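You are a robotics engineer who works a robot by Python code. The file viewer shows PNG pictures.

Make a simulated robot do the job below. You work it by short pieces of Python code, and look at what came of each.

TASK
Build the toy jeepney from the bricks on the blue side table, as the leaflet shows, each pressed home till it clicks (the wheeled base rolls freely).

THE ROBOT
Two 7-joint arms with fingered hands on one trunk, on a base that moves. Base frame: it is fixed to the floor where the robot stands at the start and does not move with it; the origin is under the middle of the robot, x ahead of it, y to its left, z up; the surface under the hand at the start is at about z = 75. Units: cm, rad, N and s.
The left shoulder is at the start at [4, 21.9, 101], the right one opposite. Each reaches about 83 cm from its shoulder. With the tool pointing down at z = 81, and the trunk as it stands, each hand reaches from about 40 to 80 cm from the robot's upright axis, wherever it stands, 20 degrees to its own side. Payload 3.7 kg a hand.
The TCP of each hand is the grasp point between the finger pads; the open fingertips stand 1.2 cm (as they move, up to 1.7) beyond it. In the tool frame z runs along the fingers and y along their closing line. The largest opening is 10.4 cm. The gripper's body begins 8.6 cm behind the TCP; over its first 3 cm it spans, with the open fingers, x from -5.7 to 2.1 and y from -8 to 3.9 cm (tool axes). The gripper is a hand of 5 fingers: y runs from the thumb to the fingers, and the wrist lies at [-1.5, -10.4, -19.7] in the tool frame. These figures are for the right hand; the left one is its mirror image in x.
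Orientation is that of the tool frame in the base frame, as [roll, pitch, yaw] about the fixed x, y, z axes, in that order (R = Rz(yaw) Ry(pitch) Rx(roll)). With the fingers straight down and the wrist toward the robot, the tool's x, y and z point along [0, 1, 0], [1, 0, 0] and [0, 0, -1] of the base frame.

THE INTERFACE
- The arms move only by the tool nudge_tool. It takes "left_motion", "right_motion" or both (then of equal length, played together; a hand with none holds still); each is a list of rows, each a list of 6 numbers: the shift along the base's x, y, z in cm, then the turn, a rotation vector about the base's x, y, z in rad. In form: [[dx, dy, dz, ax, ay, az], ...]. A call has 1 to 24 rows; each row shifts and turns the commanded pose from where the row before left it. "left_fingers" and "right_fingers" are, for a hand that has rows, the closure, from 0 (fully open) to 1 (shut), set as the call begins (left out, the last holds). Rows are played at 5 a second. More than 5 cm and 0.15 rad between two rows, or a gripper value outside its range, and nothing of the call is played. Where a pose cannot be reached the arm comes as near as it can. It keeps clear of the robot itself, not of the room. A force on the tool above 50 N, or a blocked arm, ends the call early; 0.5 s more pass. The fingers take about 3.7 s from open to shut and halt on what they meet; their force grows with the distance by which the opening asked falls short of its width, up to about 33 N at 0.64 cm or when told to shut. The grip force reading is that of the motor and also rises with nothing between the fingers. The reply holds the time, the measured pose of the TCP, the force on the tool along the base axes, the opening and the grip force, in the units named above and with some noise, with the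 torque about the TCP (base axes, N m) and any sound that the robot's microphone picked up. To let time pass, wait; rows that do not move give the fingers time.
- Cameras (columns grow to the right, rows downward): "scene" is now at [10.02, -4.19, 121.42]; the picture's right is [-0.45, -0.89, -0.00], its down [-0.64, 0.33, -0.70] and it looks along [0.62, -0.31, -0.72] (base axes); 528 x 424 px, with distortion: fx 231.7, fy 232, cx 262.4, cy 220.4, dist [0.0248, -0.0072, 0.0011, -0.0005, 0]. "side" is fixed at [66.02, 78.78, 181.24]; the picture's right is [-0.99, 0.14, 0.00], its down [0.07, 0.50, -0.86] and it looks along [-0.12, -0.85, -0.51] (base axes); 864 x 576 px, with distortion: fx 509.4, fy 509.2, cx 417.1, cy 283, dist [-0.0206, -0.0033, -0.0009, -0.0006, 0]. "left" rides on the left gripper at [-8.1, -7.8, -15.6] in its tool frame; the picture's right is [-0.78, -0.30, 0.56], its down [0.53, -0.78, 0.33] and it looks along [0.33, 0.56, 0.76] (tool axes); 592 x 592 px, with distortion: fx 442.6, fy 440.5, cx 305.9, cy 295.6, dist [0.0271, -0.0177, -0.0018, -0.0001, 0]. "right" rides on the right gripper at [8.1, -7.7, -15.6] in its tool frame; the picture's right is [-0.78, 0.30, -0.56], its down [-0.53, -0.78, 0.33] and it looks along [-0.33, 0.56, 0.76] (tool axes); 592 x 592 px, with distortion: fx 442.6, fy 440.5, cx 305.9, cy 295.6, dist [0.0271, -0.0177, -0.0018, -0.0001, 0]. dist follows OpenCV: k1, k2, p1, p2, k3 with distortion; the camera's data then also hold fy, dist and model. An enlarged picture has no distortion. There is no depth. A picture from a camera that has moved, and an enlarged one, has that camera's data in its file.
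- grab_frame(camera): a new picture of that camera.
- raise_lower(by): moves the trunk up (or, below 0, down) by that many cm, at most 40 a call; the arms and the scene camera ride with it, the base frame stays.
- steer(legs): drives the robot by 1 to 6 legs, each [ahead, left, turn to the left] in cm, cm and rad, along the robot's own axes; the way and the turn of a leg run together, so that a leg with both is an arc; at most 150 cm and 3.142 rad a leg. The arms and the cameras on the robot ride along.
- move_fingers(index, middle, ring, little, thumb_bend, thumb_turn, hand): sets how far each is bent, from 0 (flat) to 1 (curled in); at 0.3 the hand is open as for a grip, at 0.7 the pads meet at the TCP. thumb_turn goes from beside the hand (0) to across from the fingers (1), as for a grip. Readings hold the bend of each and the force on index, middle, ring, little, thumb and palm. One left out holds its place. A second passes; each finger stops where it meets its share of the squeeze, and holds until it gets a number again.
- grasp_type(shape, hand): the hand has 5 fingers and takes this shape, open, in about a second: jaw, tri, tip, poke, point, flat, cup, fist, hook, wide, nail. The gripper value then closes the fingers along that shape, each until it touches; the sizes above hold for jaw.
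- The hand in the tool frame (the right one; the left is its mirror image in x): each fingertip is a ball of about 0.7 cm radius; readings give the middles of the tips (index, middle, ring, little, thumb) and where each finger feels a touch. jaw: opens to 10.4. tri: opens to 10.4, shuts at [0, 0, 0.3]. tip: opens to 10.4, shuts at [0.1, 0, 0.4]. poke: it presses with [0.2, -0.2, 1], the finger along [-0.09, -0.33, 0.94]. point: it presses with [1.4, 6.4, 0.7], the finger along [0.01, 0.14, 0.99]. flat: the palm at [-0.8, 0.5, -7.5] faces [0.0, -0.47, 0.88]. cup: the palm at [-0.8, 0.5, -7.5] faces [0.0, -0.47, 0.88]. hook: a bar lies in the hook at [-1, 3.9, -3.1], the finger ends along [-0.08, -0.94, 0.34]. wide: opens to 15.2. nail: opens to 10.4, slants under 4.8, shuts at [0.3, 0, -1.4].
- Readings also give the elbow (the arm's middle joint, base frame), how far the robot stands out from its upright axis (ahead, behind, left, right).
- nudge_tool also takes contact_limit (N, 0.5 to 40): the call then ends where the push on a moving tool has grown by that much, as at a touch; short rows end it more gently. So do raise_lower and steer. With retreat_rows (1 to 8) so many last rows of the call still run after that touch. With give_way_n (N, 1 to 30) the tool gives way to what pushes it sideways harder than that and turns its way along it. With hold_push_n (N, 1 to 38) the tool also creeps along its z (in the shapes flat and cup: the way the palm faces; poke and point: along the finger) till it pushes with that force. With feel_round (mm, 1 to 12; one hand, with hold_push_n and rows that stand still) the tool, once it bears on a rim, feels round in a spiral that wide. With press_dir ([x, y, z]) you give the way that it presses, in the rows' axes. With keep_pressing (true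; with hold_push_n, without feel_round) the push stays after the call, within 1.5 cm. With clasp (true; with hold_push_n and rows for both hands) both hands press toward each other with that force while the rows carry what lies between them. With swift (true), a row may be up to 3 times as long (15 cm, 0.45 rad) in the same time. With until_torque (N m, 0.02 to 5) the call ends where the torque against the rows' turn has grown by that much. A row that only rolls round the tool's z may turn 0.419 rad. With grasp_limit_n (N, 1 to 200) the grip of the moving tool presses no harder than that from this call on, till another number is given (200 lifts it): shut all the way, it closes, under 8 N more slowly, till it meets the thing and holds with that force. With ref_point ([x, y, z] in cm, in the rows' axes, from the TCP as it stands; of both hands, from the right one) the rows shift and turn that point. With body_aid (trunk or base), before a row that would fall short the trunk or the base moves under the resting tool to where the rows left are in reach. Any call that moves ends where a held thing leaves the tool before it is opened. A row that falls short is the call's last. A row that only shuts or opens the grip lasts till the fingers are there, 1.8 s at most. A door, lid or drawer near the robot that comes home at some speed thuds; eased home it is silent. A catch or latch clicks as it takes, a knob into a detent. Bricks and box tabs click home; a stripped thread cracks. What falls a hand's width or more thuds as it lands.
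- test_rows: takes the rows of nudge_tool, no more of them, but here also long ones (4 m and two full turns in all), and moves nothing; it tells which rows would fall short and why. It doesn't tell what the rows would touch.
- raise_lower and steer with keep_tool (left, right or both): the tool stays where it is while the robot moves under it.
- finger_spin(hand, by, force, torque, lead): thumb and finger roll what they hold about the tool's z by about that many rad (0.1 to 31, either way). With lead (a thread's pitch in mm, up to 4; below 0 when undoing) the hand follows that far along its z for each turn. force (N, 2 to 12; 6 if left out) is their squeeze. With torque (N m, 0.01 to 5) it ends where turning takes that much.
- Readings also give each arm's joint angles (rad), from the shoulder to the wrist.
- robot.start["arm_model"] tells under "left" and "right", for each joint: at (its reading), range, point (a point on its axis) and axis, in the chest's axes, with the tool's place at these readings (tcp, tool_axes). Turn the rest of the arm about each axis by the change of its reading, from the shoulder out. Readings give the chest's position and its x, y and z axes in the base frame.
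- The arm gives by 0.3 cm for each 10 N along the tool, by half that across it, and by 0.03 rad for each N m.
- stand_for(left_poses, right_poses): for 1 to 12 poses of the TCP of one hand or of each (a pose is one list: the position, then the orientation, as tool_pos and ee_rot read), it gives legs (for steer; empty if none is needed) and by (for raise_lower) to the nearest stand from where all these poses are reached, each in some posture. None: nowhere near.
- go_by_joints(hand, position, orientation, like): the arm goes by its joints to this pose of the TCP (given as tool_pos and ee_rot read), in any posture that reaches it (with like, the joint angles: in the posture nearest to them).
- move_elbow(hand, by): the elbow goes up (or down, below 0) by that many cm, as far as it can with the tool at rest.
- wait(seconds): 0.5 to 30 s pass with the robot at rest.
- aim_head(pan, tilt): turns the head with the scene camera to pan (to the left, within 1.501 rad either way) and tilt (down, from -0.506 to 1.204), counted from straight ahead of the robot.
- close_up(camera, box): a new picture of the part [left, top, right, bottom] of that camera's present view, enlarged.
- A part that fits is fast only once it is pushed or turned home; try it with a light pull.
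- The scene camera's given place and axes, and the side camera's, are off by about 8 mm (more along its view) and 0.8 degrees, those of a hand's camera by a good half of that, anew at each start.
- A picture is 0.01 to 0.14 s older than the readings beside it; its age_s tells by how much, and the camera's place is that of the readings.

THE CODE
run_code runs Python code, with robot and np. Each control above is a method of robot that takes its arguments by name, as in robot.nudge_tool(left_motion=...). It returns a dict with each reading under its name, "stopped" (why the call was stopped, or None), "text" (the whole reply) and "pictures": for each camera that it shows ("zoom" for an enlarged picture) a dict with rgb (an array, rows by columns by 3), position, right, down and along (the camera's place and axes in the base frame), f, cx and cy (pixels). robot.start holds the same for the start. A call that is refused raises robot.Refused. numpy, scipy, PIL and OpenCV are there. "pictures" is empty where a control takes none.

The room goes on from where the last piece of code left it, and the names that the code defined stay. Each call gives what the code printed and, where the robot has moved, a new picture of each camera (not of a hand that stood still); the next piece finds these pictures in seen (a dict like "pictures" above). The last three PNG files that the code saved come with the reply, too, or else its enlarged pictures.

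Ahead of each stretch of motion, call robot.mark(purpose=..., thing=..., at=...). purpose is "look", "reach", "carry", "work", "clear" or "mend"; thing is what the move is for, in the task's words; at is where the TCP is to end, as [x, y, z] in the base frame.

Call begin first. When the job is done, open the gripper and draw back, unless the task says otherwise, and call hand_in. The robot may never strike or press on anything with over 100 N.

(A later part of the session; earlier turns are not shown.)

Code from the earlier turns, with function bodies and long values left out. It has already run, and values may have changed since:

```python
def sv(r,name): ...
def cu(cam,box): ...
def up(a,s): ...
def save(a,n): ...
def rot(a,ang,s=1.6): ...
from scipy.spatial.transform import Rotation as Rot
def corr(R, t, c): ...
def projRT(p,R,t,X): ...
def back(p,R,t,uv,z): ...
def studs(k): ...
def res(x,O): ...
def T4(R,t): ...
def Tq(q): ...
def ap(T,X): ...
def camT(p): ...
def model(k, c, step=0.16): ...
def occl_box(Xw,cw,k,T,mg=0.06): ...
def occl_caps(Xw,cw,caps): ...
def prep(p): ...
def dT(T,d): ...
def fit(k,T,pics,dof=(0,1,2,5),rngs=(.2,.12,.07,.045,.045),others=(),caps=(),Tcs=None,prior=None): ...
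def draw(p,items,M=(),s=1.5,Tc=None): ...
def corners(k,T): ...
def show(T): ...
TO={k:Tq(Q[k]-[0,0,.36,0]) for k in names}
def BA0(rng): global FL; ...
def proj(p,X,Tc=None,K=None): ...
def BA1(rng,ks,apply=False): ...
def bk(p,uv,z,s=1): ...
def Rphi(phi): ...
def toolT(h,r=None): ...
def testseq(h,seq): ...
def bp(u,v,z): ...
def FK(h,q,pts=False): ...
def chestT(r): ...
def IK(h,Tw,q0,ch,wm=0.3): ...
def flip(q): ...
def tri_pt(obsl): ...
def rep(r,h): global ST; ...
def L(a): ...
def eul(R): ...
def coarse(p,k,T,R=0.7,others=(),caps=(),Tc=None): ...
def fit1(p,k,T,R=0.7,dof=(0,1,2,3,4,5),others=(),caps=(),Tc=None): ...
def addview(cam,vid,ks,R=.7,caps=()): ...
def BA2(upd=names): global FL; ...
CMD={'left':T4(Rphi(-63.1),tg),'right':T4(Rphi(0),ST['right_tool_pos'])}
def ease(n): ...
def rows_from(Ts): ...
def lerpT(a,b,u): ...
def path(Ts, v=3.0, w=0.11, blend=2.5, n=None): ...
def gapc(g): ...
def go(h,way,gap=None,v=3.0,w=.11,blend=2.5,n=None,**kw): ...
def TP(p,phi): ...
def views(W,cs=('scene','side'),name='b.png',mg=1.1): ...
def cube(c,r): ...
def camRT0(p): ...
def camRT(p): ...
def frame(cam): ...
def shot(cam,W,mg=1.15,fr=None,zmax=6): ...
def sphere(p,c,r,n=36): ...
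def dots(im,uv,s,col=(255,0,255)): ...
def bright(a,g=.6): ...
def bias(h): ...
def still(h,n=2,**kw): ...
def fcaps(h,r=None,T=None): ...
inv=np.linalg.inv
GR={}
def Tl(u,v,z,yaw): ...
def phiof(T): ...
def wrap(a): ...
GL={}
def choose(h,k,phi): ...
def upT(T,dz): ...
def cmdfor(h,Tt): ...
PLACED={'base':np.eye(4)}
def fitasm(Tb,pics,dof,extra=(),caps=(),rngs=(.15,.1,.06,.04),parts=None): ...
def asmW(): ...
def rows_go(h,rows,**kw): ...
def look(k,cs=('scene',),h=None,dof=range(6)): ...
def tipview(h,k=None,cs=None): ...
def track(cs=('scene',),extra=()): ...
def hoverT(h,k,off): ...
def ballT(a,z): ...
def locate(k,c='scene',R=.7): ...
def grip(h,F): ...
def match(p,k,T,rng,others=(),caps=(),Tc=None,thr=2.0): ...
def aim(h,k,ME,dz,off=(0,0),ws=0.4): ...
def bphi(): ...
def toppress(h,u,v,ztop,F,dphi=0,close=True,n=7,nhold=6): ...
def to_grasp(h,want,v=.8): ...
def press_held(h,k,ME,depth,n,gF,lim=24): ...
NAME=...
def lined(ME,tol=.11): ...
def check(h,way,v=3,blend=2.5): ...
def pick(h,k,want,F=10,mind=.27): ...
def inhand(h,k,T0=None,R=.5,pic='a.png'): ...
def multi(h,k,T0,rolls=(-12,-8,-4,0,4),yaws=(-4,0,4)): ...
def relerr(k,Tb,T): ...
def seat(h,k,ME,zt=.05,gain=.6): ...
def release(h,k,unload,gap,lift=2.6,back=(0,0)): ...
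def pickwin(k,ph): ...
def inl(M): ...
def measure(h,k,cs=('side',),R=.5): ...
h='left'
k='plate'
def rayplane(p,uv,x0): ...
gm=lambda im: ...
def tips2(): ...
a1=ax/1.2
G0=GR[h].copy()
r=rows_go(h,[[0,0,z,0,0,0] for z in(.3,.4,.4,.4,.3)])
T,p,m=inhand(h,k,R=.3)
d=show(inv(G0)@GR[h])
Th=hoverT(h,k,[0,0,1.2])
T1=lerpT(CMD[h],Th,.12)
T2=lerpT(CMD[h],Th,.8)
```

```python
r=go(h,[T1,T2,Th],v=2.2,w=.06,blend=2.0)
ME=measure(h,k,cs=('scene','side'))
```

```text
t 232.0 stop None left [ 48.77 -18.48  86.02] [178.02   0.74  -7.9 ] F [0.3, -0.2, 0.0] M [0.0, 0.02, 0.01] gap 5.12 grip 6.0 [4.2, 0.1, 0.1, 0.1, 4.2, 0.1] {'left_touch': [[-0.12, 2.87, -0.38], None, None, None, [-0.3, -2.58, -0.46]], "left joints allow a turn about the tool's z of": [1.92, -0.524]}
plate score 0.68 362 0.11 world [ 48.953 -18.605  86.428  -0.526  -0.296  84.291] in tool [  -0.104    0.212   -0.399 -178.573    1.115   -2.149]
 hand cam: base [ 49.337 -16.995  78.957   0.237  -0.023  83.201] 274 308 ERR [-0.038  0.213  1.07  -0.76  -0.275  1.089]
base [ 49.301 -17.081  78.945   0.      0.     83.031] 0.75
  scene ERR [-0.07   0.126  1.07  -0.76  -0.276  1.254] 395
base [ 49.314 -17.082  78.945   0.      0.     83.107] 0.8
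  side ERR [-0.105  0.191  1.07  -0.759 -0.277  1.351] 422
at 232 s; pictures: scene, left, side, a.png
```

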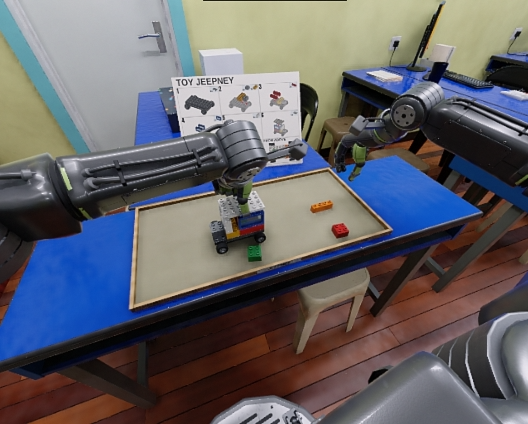

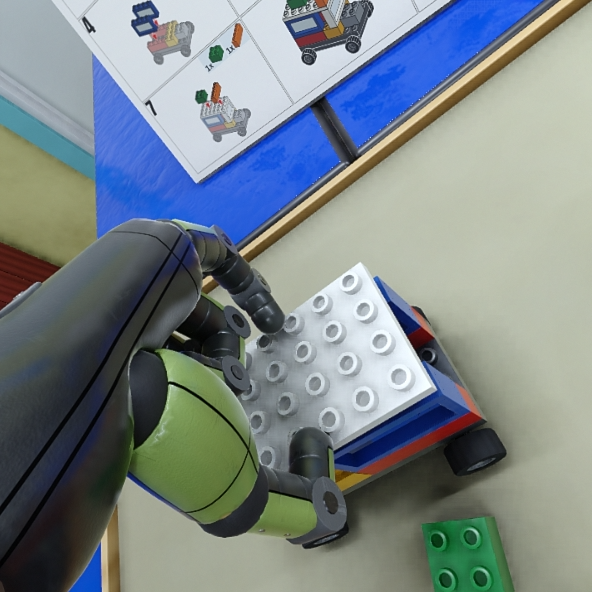

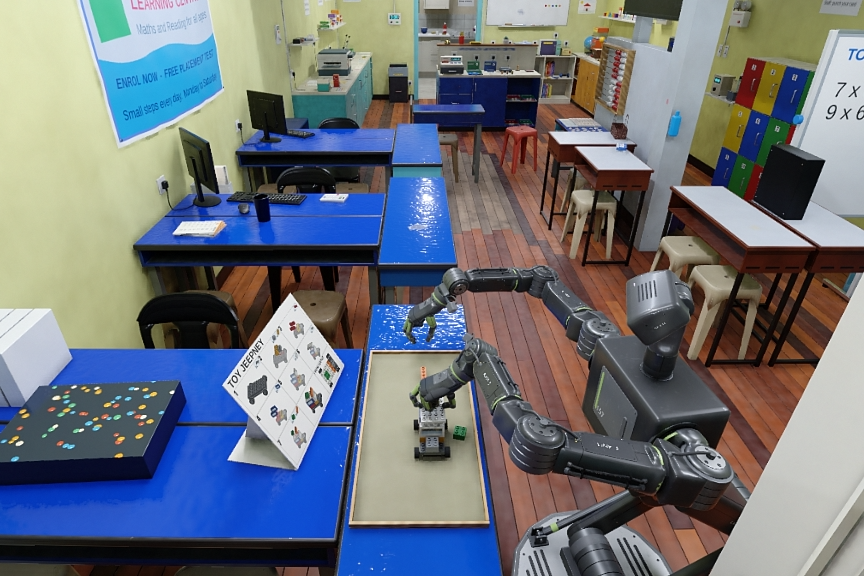

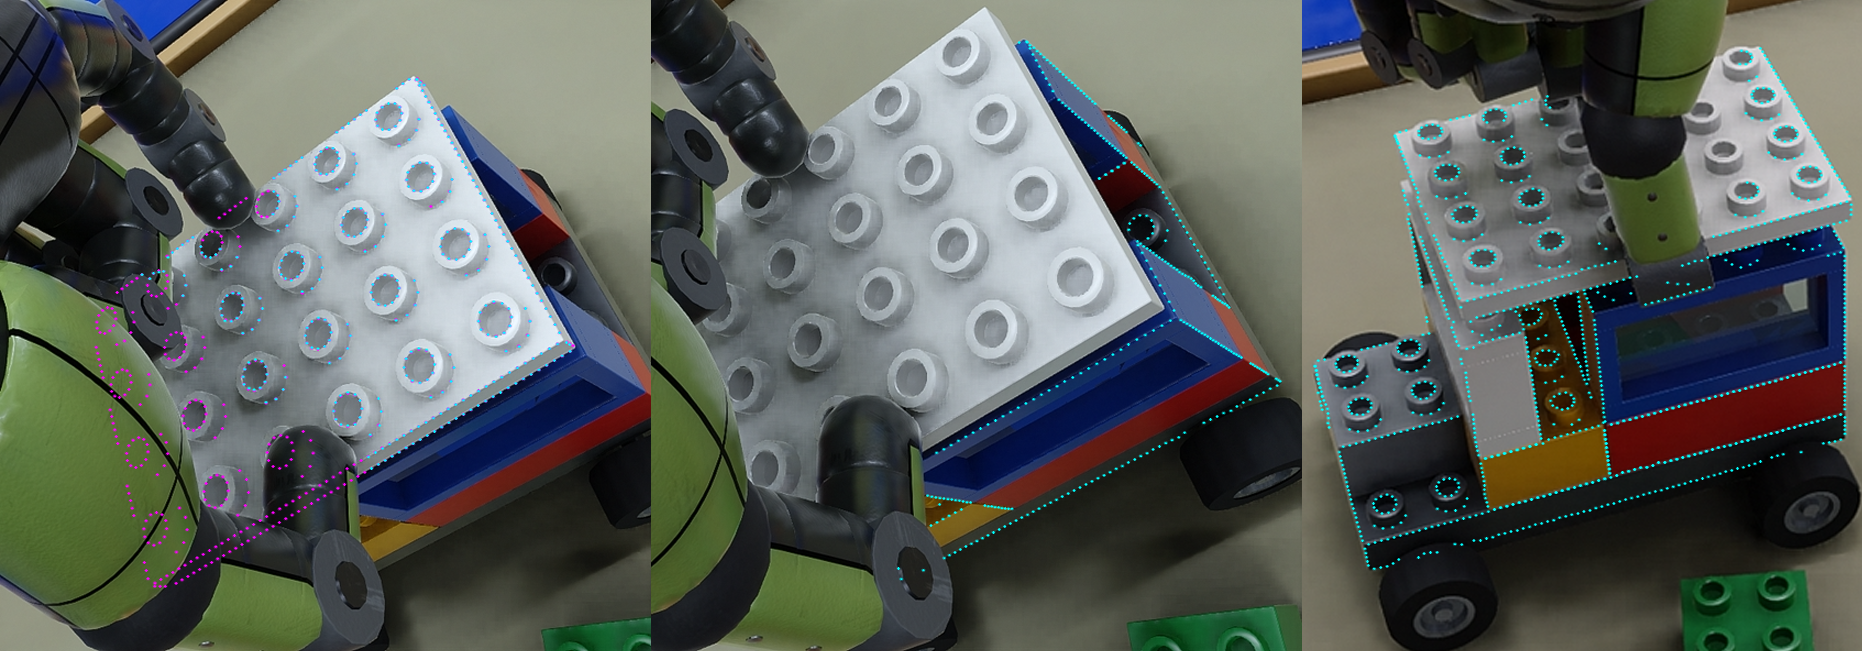

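```python
r=go(h,[aim(h,k,ME,.56)],n=3)
ME=measure(h,k,cs=('scene','side'))
```

```text
t 232.8 stop None left [ 49.02 -18.66  85.68] [178.76   0.92  -8.98] F [-0.5, 0.4, -0.5] M [0.0, -0.01, 0.03] gap 5.12 grip 5.7 [4.2, 0.0, 0.0, 0.0, 4.2, 0.1] {'left_touch': [[-0.07, 2.79, -0.35], None, None, None, [-0.29, -2.57, -0.5]], "left joints allow a turn about the tool's z of": [1.92, -0.524]}
plate score 0.75 361 0.13 world [ 49.199 -18.795  86.081   0.119  -0.113  83.263] in tool [  -0.112    0.207   -0.395 -178.68     1.077   -2.225]
 hand cam: base [ 49.43  -17.167  79.023   0.199  -0.108  83.088] 269 295 ERR [-0.031  0.057  0.661 -0.08  -0.005  0.175]
base [ 49.306 -17.086  78.945   0.      0.     83.066] 0.75
  scene ERR [-0.058 -0.021  0.661 -0.08  -0.005  0.33 ] 400
base [ 49.314 -17.083  78.945   0.      0.     83.11 ] 0.8
  side ERR [-0.097  0.045  0.661 -0.08  -0.005  0.501] 440
at 233 s; pictures: scene, left, side, a.png
```

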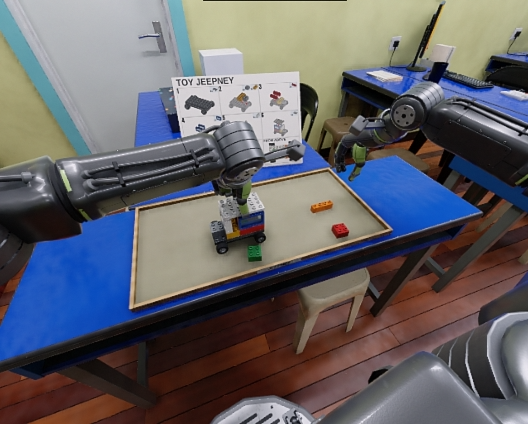

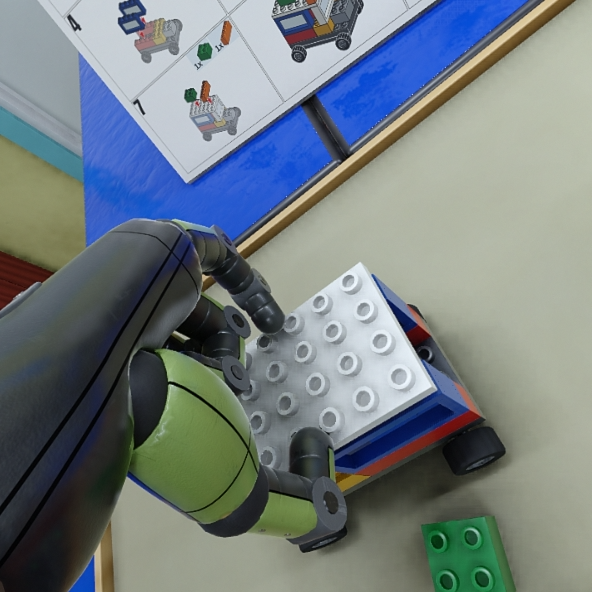

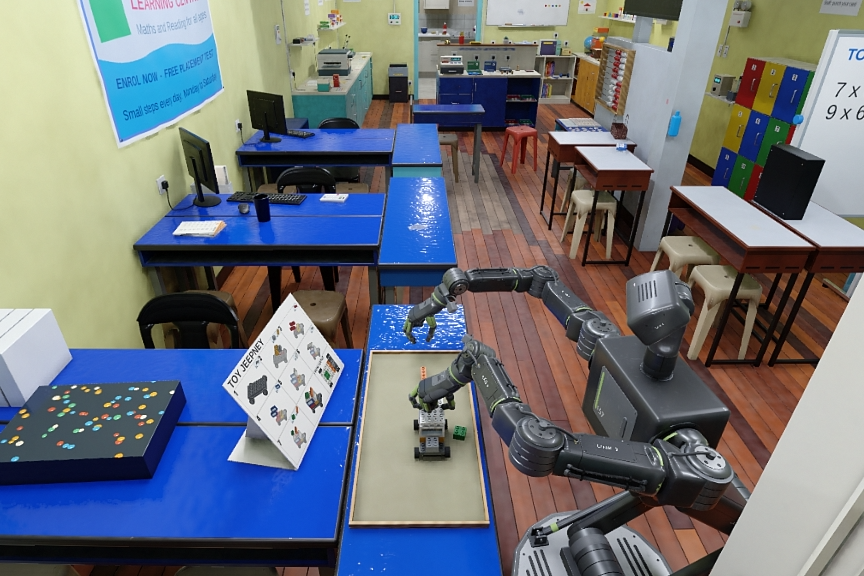

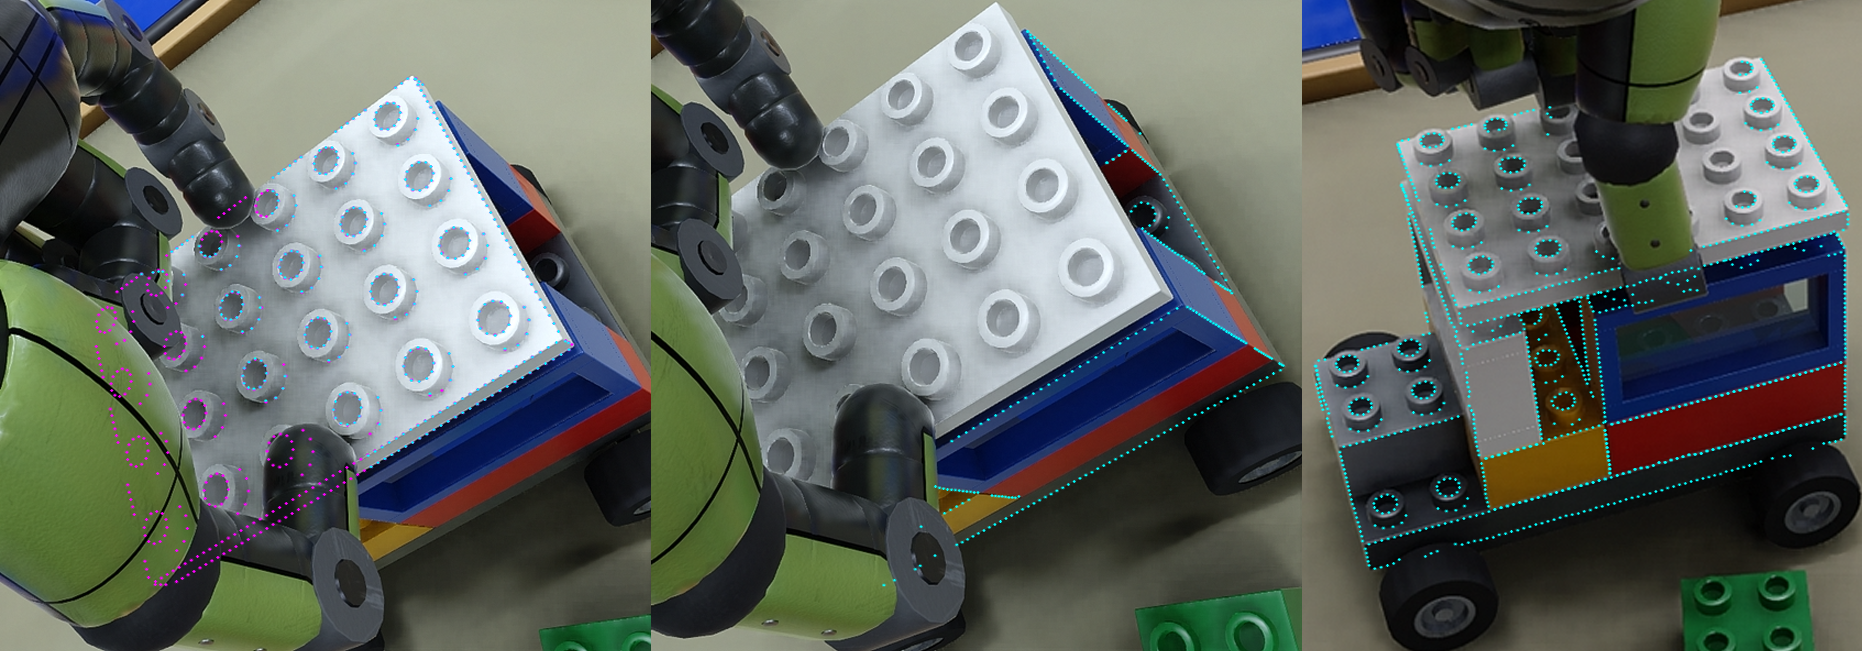

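```python
ME2={'x':(0,0,np.array([-.045,.05,.70,0,0,.3]))}
r=seat(h,k,ME2,zt=.12,gain=.8)
ME=measure(h,k,cs=('scene','side'))
```

```text
t 233.7 stop None left [ 49.16 -18.45  85.37] [178.88   1.32  -9.5 ] F [2.1, -0.8, 3.7] M [-0.03, -0.02, 0.0] gap 5.1 grip 5.4 [6.9, 0.1, 0.0, 0.0, 4.7, 0.0] {'left_touch': [[-0.11, 2.85, -0.45], None, None, None, [-0.33, -2.6, -0.61]], "left joints allow a turn about the tool's z of": [1.92, -0.524]}
plate score 0.75 367 0.14 world [ 49.361 -18.595  85.812   0.136  -0.404  82.901] in tool [  -0.12     0.231   -0.435 -178.797    1.767   -2.367]
 hand cam: base [ 49.52  -16.987  79.121   0.134  -0.152  82.92 ] 220 260 ERR [ 0.005 -0.024  0.295  0.002 -0.251 -0.019]
base [ 49.309 -17.102  78.945   0.      0.     82.916] 0.74
  scene ERR [-0.02  -0.099  0.295  0.002 -0.251  0.093] 413
base [ 49.325 -17.101  78.945   0.      0.     82.958] 0.79
  side ERR [-0.062 -0.011  0.295  0.002 -0.251  0.137] 414
at 234 s; pictures: scene, left, side, a.png
```

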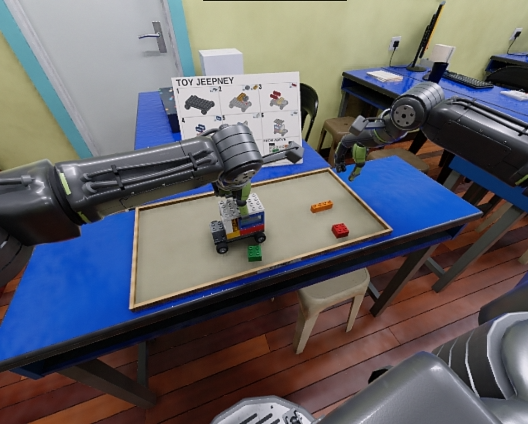

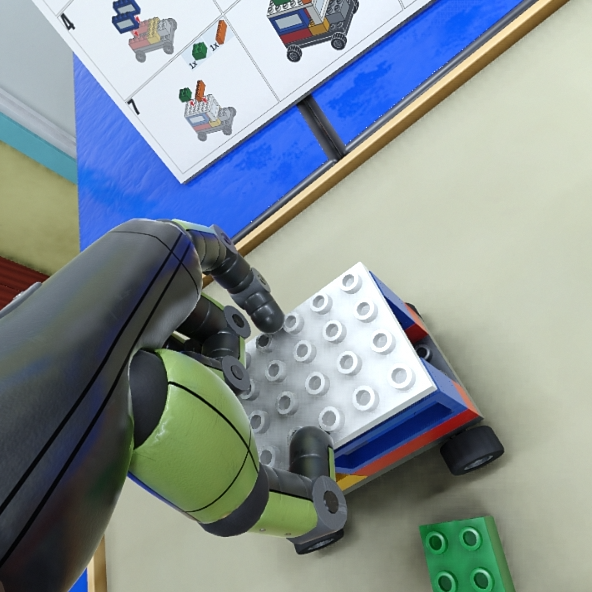

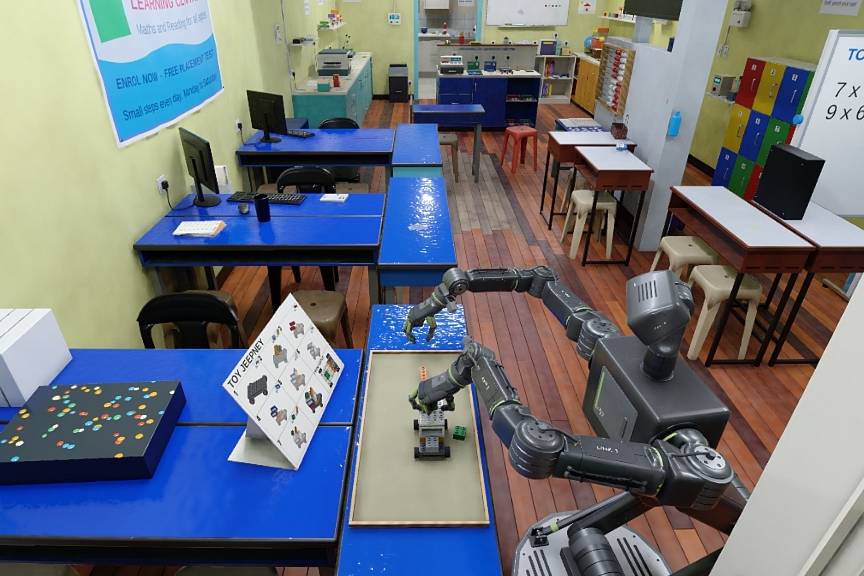

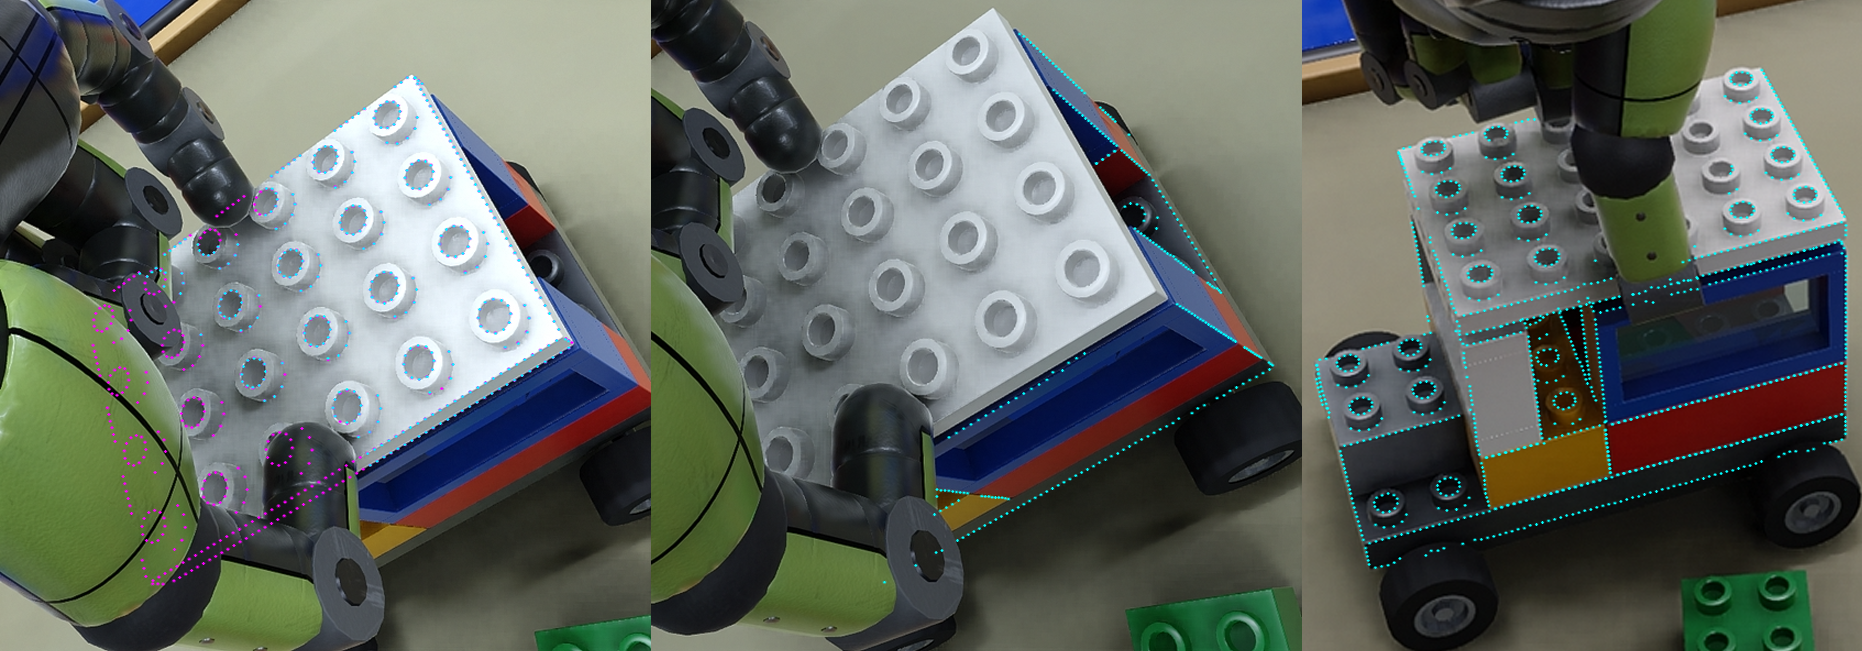

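```python
r=rows_go(h,[[0,0,-.2,0,0,0]]*4); print(r['left_fingertips'])
ME=measure(h,k,cs=('scene','side'))
```

```text
t 234.8 stop None left [ 49.08 -18.61  85.19] [178.59   1.6   -9.33] F [-1.0, -1.0, 14.3] M [0.03, 0.11, 0.06] gap 5.0 grip 5.8 [9.8, 0.0, 0.1, 0.1, 15.7, 0.0] {'left_touch': [[-0.17, 2.68, -0.6], None, None, None, [-0.16, -2.56, -0.49]], "left joints allow a turn about the tool's z of": [1.92, -0.524]}
[[-0.04, 2.99, -1.26], [0.88, -0.25, -5.8], [2.51, -0.39, -6.57], [3.65, -0.6, -7.03], [-0.12, -3.1, -1.42]]
plate score 0.7 359 0.14 world [ 49.223 -18.755  85.796  -0.46   -0.267  82.92 ] in tool [  -0.137    0.179   -0.598 -179.114    1.924   -2.202]
 hand cam: base [ 49.39  -17.161  79.145  -0.02   -0.095  82.973] 245 267 ERR [ 0.01  -0.037  0.254 -0.44  -0.172 -0.054]
base [ 49.301 -17.176  78.945   0.      0.     82.867] 0.74
  scene ERR [-0.02  -0.107  0.254 -0.44  -0.172  0.129] 403
base [ 49.324 -17.165  78.945   0.      0.     83.027] 0.78
  side ERR [-0.071 -0.005  0.254 -0.44  -0.172  0.024] 418
at 235 s; pictures: scene, side, a.png
```

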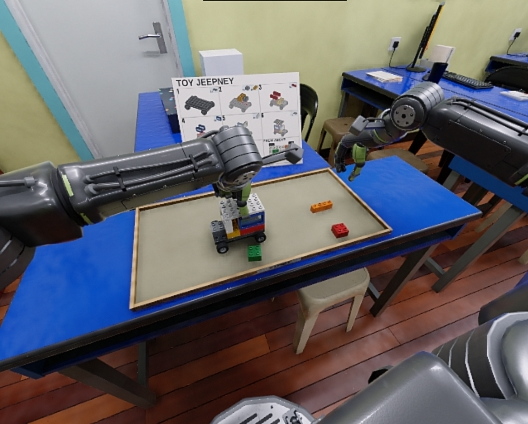

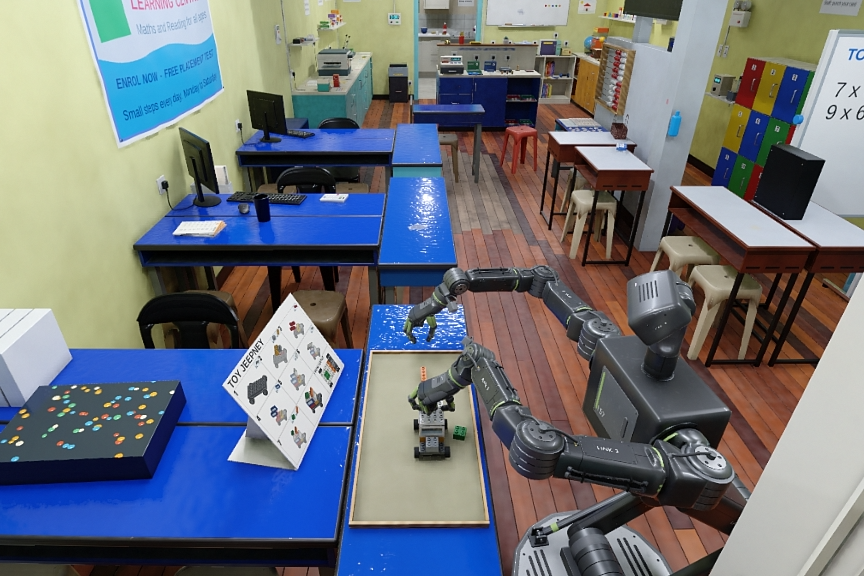

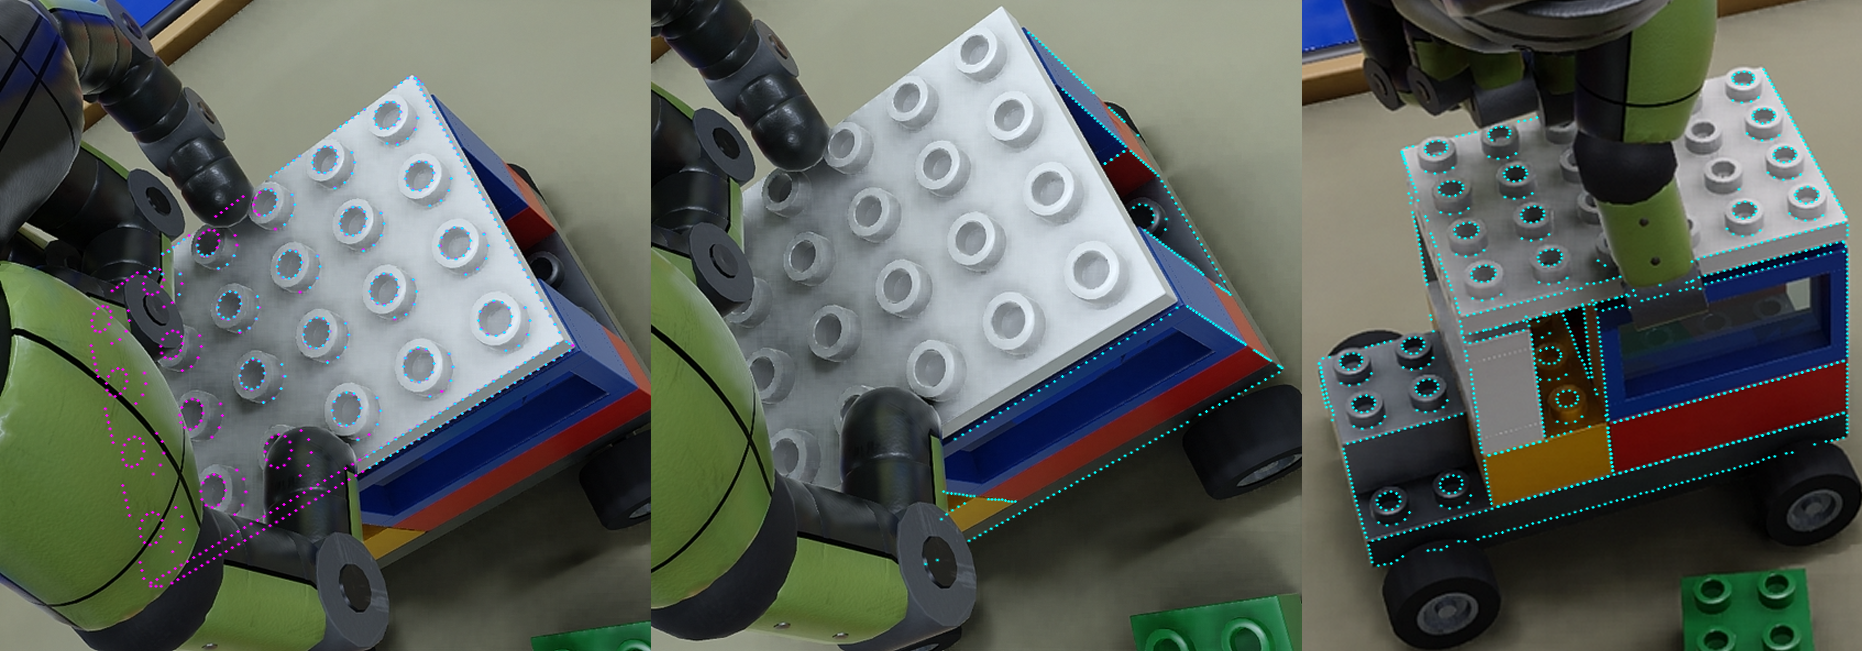

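```python
ph=phiof(toolT(h)); a1=np.radians(1)*np.array([-np.sin(np.radians(ph)),np.cos(np.radians(ph)),0])
r=rows_go(h,[[0,0,-.2,*(.2*a1)]]*5); print(r['left_fingertips'])
ME=measure(h,k,cs=('scene','side'))
```

```text
t 236.3 stop None left [ 49.02 -18.62  84.74] [178.82   1.95  -9.33] F [-0.5, -1.0, 26.6] M [-0.01, -0.05, 0.12] gap 4.51 grip 5.9 [19.5, 0.0, 0.1, 0.0, 24.2, 0.0] {'left_touch': [[-0.33, 2.85, -0.7], None, None, None, [-0.05, -2.58, -0.66]], "left joints allow a turn about the tool's z of": [1.92, -0.524]}
[[-0.1, 3.09, -1.37], [0.88, -0.25, -5.8], [2.51, -0.39, -6.57], [3.65, -0.6, -7.03], [-0.15, -3.07, -1.39]]
plate score 0.62 335 0.15 world [ 49.174 -18.78   85.456  -1.737  -0.81   82.928] in tool [ -0.157   0.193  -0.707 179.366   2.802  -2.201]
 hand cam: base [ 49.358 -17.192  78.976   0.193   0.098  82.971] 210 225 ERR [ 0.001 -0.012  0.078 -1.93  -0.907 -0.054]
base [ 49.297 -17.181  78.945   0.      0.     82.895] 0.75
  scene ERR [-0.022 -0.128  0.078 -1.929 -0.91   0.107] 354
base [ 49.319 -17.184  78.945   0.      0.     82.987] 0.79
  side ERR [-0.079 -0.019  0.078 -1.929 -0.911  0.172] 393
at 236 s; pictures: scene, left, side, a.png
```

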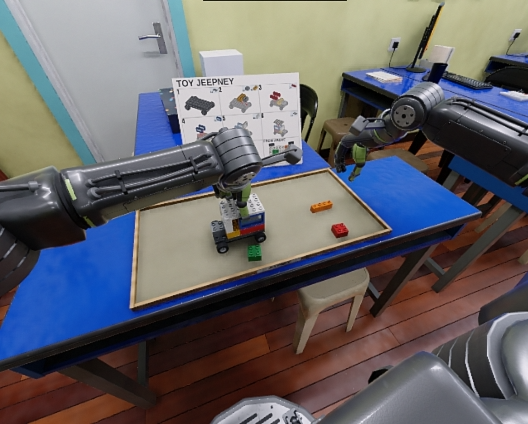

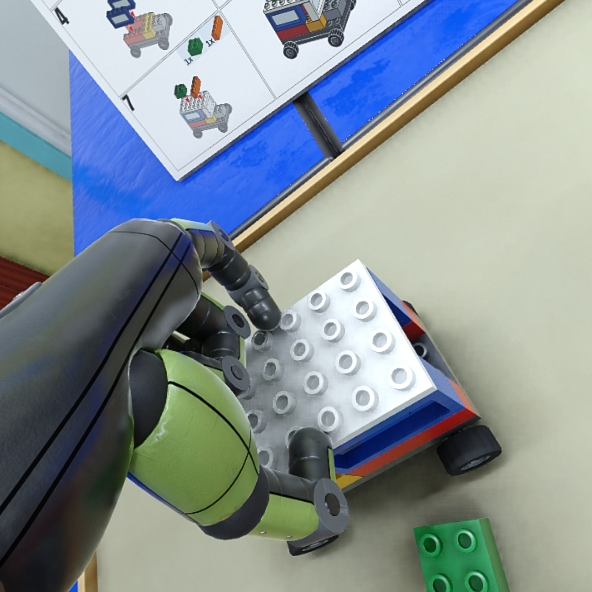

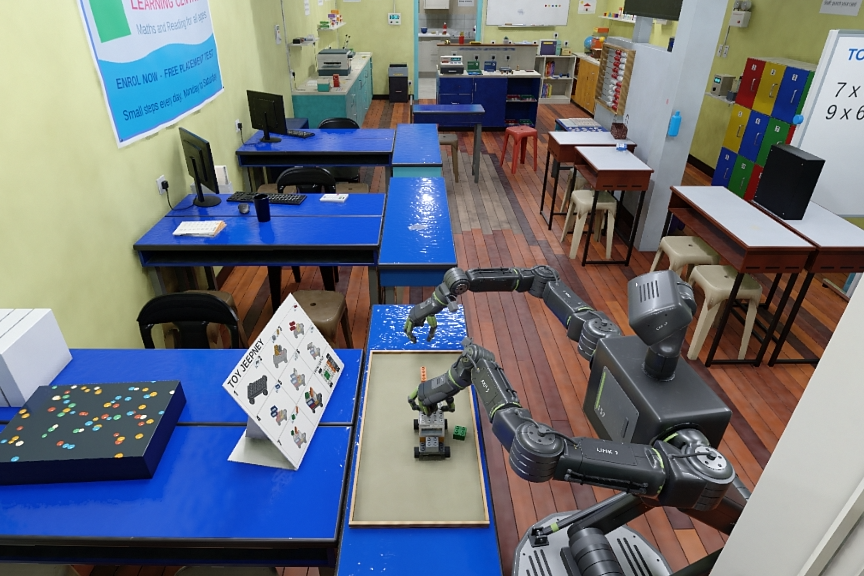

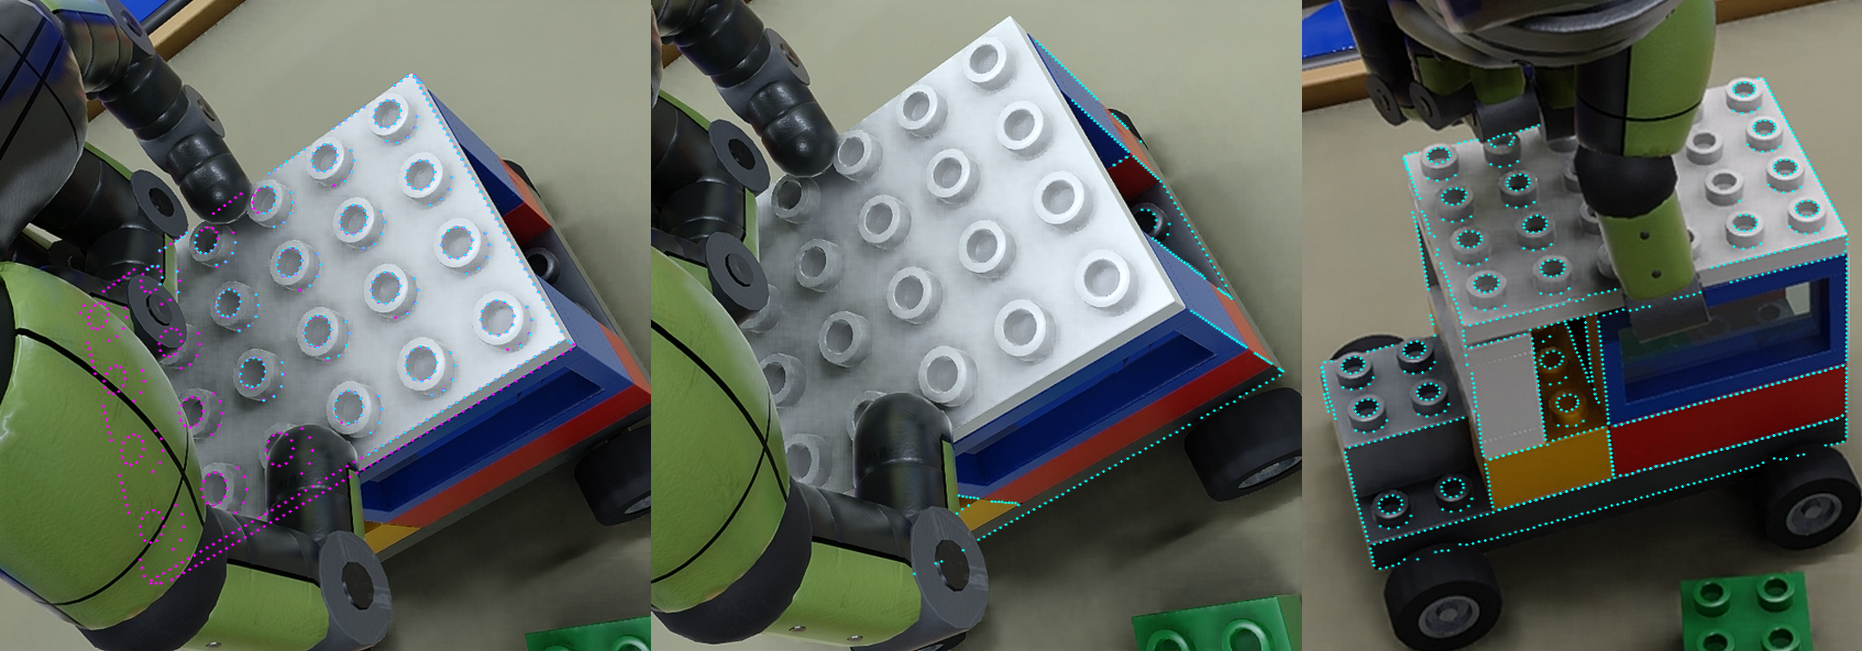

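```python
r=rows_go(h,[[0,0,-.17,*(.5*a1)]]*4); print(r['left_fingertips'])
ME=measure(h,k,cs=('scene','side'))
```

```text
t 237.6 stop None left [ 49.06 -18.65  84.77] [-178.93    1.78   -9.38] F [-1.0, 0.1, 36.8] M [0.03, 0.07, 0.13] gap 4.54 grip 5.8 [23.9, 0.0, 0.0, 0.1, 31.6, 0.0] {'left_touch': [[-0.4, 2.75, -0.57], None, None, None, [-0.12, -2.66, -0.69]], "left joints allow a turn about the tool's z of": [1.92, -0.524], 'heard': 'click'}
[[-0.1, 3.09, -1.37], [0.88, -0.25, -5.8], [2.51, -0.39, -6.57], [3.65, -0.6, -7.03], [-0.15, -3.07, -1.39]]
plate score 0.74 360 0.11 world [ 49.245 -18.822  85.499   0.183  -0.097  82.783] in tool [ -0.162   0.197  -0.728 179.051   1.832  -2.204]
 hand cam: base [ 49.368 -17.234  79.179   0.424   0.013  82.842] 233 251 ERR [ 0.009 -0.032 -0.08  -0.241 -0.11  -0.058]
base [ 49.281 -17.256  78.945   0.      0.     82.904] 0.73
  scene ERR [-0.029 -0.127 -0.08  -0.241 -0.111  0.045] 373
base [ 49.304 -17.279  78.945   0.      0.     82.908] 0.79
  side ERR [-0.088 -0.012 -0.08  -0.241 -0.111  0.118] 387
at 238 s; pictures: scene, side, a.png
```

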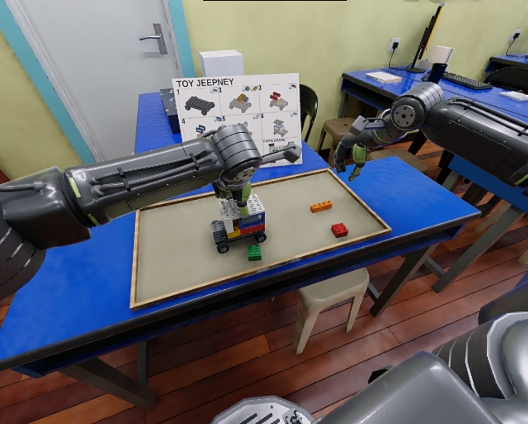

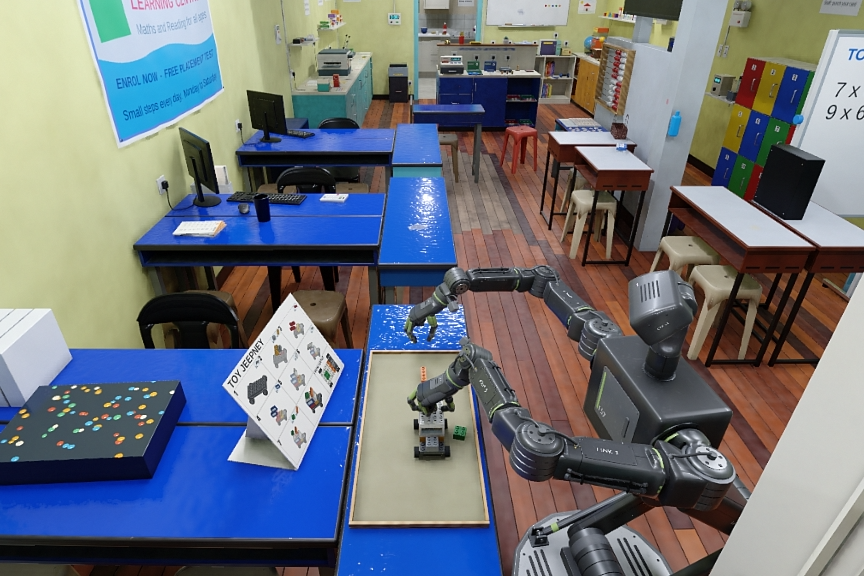

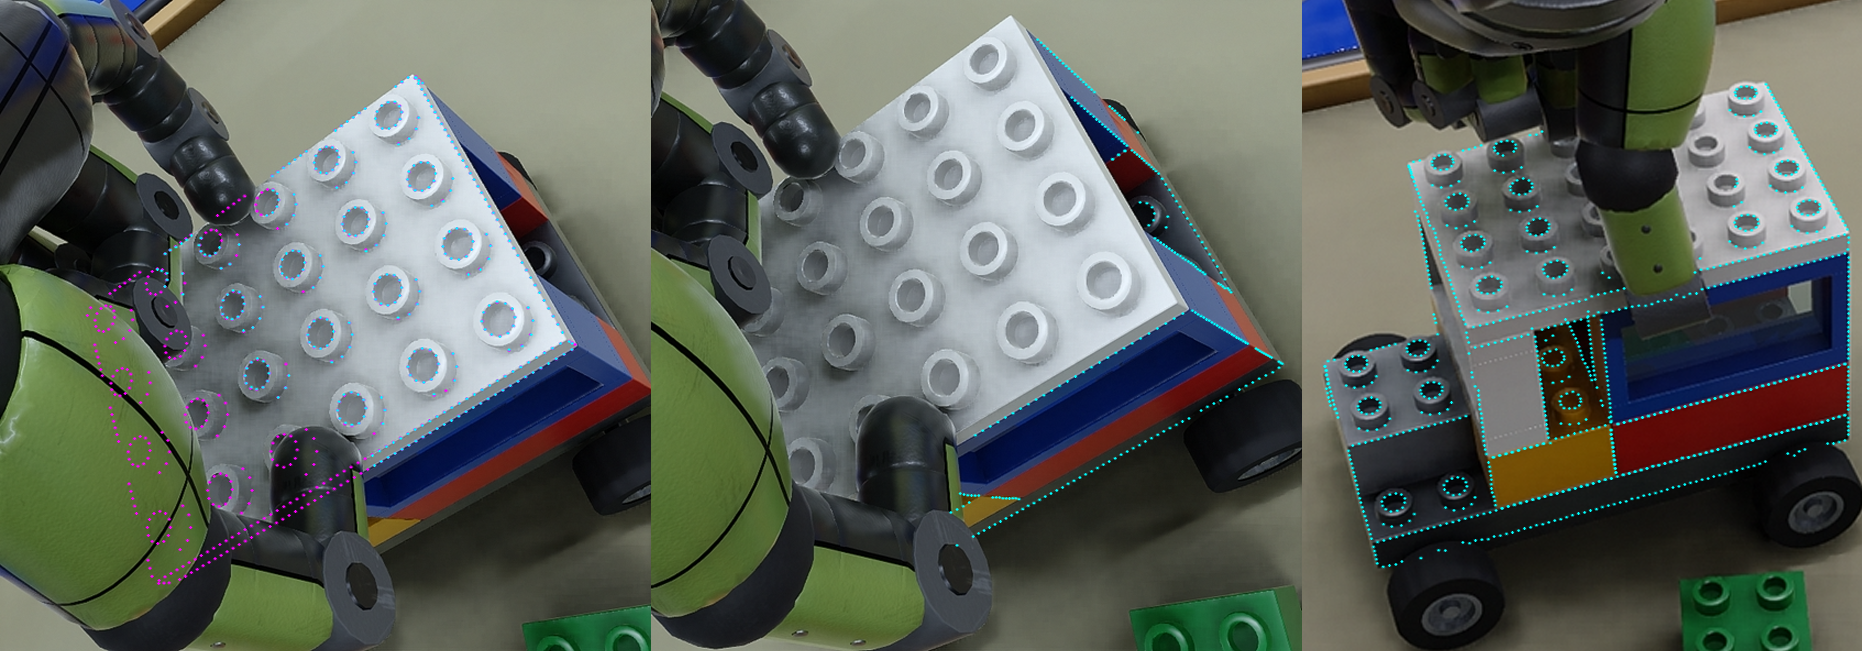

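```python
PLACED[k]=GL[k]
robot.mark(purpose='clear',thing=NAME[k],at=L(toolT(h)[:3,3]+[0,0,3]))
r=rows_go(h,[[0,0,2.15/4,*(-.35*a1)]]*4)
if r['left_contact_force'][2]>6: r=rows_go(h,[[0,0,(r['left_contact_force'][2]-3)/15,0,0,0]])
r=rows_go(h,[[0,0,.25,0,0,0]],left_fingers=gapc(5.3)); print(r['left_fingertips'])
T,p,m=inhand(h,k,R=.5)
```

```text
t 238.8 stop None left [ 49.19 -18.52  84.94] [-179.56    1.55   -9.33] F [0.5, 0.6, 3.5] M [-0.03, -0.09, 0.09] gap 5.03 grip 6.0 [11.0, 0.0, 0.0, 0.0, 8.4, 0.0] {'left_touch': [[-0.29, 2.71, -0.52], None, None, None, [-0.04, -2.66, -0.49]], "left joints allow a turn about the tool's z of": [1.92, -0.524]}
t 239.6 stop None left [ 49.01 -18.47  85.01] [-179.39    1.43   -9.38] F [-0.3, -0.3, 1.7] M [-0.01, -0.03, 0.02] gap 5.23 grip 0.0 [1.6, 0.0, 0.0, 0.0, 0.1, 0.0] {'left_touch': [[-0.43, 3.03, -0.41], None, None, None, None], "left joints allow a turn about the tool's z of": [1.92, -0.524]}
[[-0.07, 3.08, -1.16], [0.88, -0.25, -5.8], [2.51, -0.39, -6.57], [3.65, -0.6, -7.03], [-0.05, -3.25, -1.13]]
plate score 0.61 177 0.13 world [ 49.247 -18.646  85.326  -0.123  -0.114  82.885] in tool [ -0.143   0.26   -0.315 179.214   1.522  -2.287]
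at 240 s; pictures: scene, left, side, a.png
```

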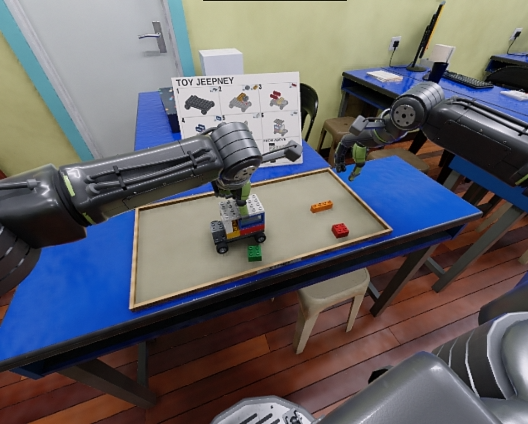

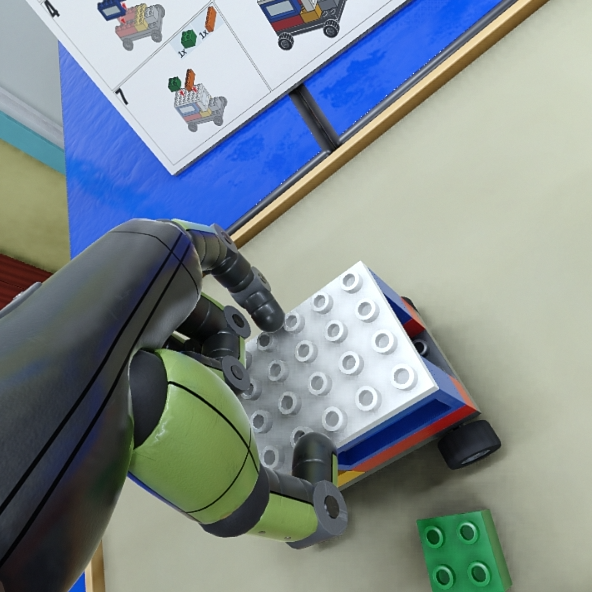

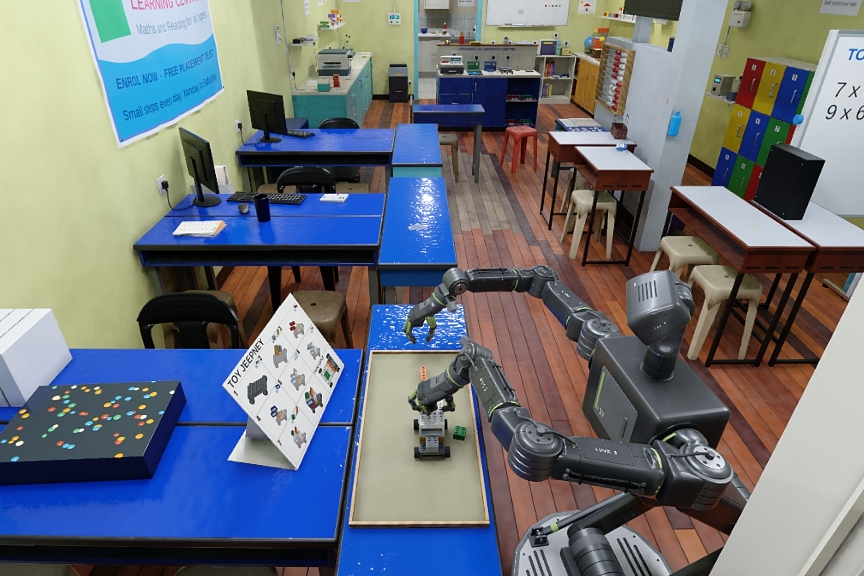

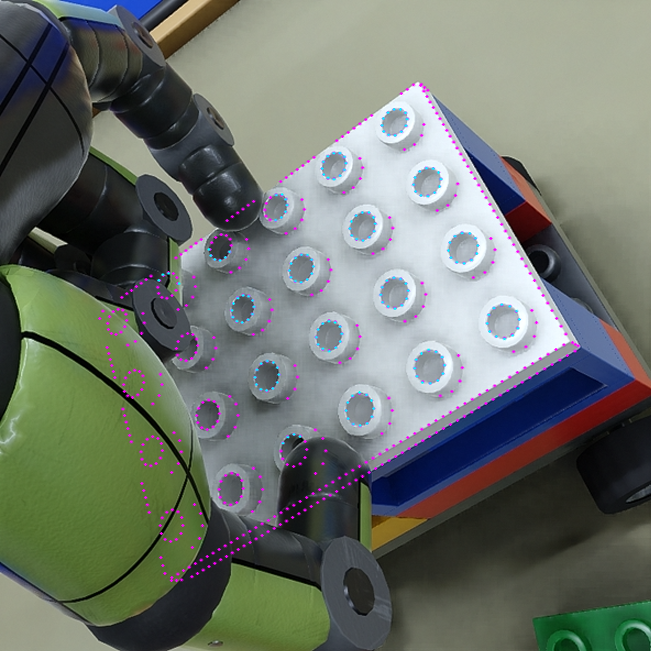

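```python
track(('scene',)); locate('green')
print(show(TO['green']), show(inv(TO['base'])@TO['green']))
def tiltT(T,deg):  # lean the top toward tool -x
    T=T.copy(); T[:3,:3]=T[:3,:3]@Rot.from_euler('y',deg,degrees=True).as_matrix(); return T
phg=show(TO['green'])[5]; phg=min([phg+90*i for i in range(-4,5)],key=lambda a:abs(a+112)); print(phg)
Tg=tiltT(TP(TO['green'][:3,3]-[0,0,.4],phg),8); print(ap(Tg,[0,0,-10]),ap(Tg,[5,0,0]))
Ta=upT(Tg,9.5); Ta[0,3]-=1.0
for P in ([5.2,1.5,-4],[4.8,-.5,-4],[4.35,-1.3,-6],[5.8,2,-7.5],[5.8,-2,-9],[5.8,-6,-11]): print(P,ap(inv(TO['base'])@Tg,P).round(2))
check(h,[upT(CMD[h],2.5),Ta,upT(Tg,2.6),Tg])
Tpl=tiltT(TP(ap(TO['base'],[-3.2,0,7.9]),-97),8)
check(h,[upT(CMD[h],2.5),Ta,upT(Tpl,1.5),Tpl])
```

```text
base [ 49.312 -17.127  78.945   0.      0.     82.939] 0.8
green [ 41.235 -18.156  77.651   0.      0.     68.124] 0.92 175 0.16
[ 41.242 -18.154  77.651   0.      0.     68.222] [ -2.011   7.883  -1.294   0.      0.    -14.717]
-111.778
[ 39.949 -17.638  87.153] [ 45.84  -19.991  77.947]
[5.2, 1.5, -4] [-4.63  3.82  2.99]
[4.8, -0.5, -4] [-2.59  3.7   2.93]
[4.35, -1.3, -6] [-1.64  4.19  4.85]
[5.8, 2, -7.5] [-5.14  3.85  6.54]
[5.8, -2, -9] [-1.22  3.03  8.03]
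[5.8, -6, -11] [ 2.72  2.28 10.01]
every row is in reach
every row is in reach
at 240 s; pictures: scene, side, 938_zoom.png, 940_zoom.png
```

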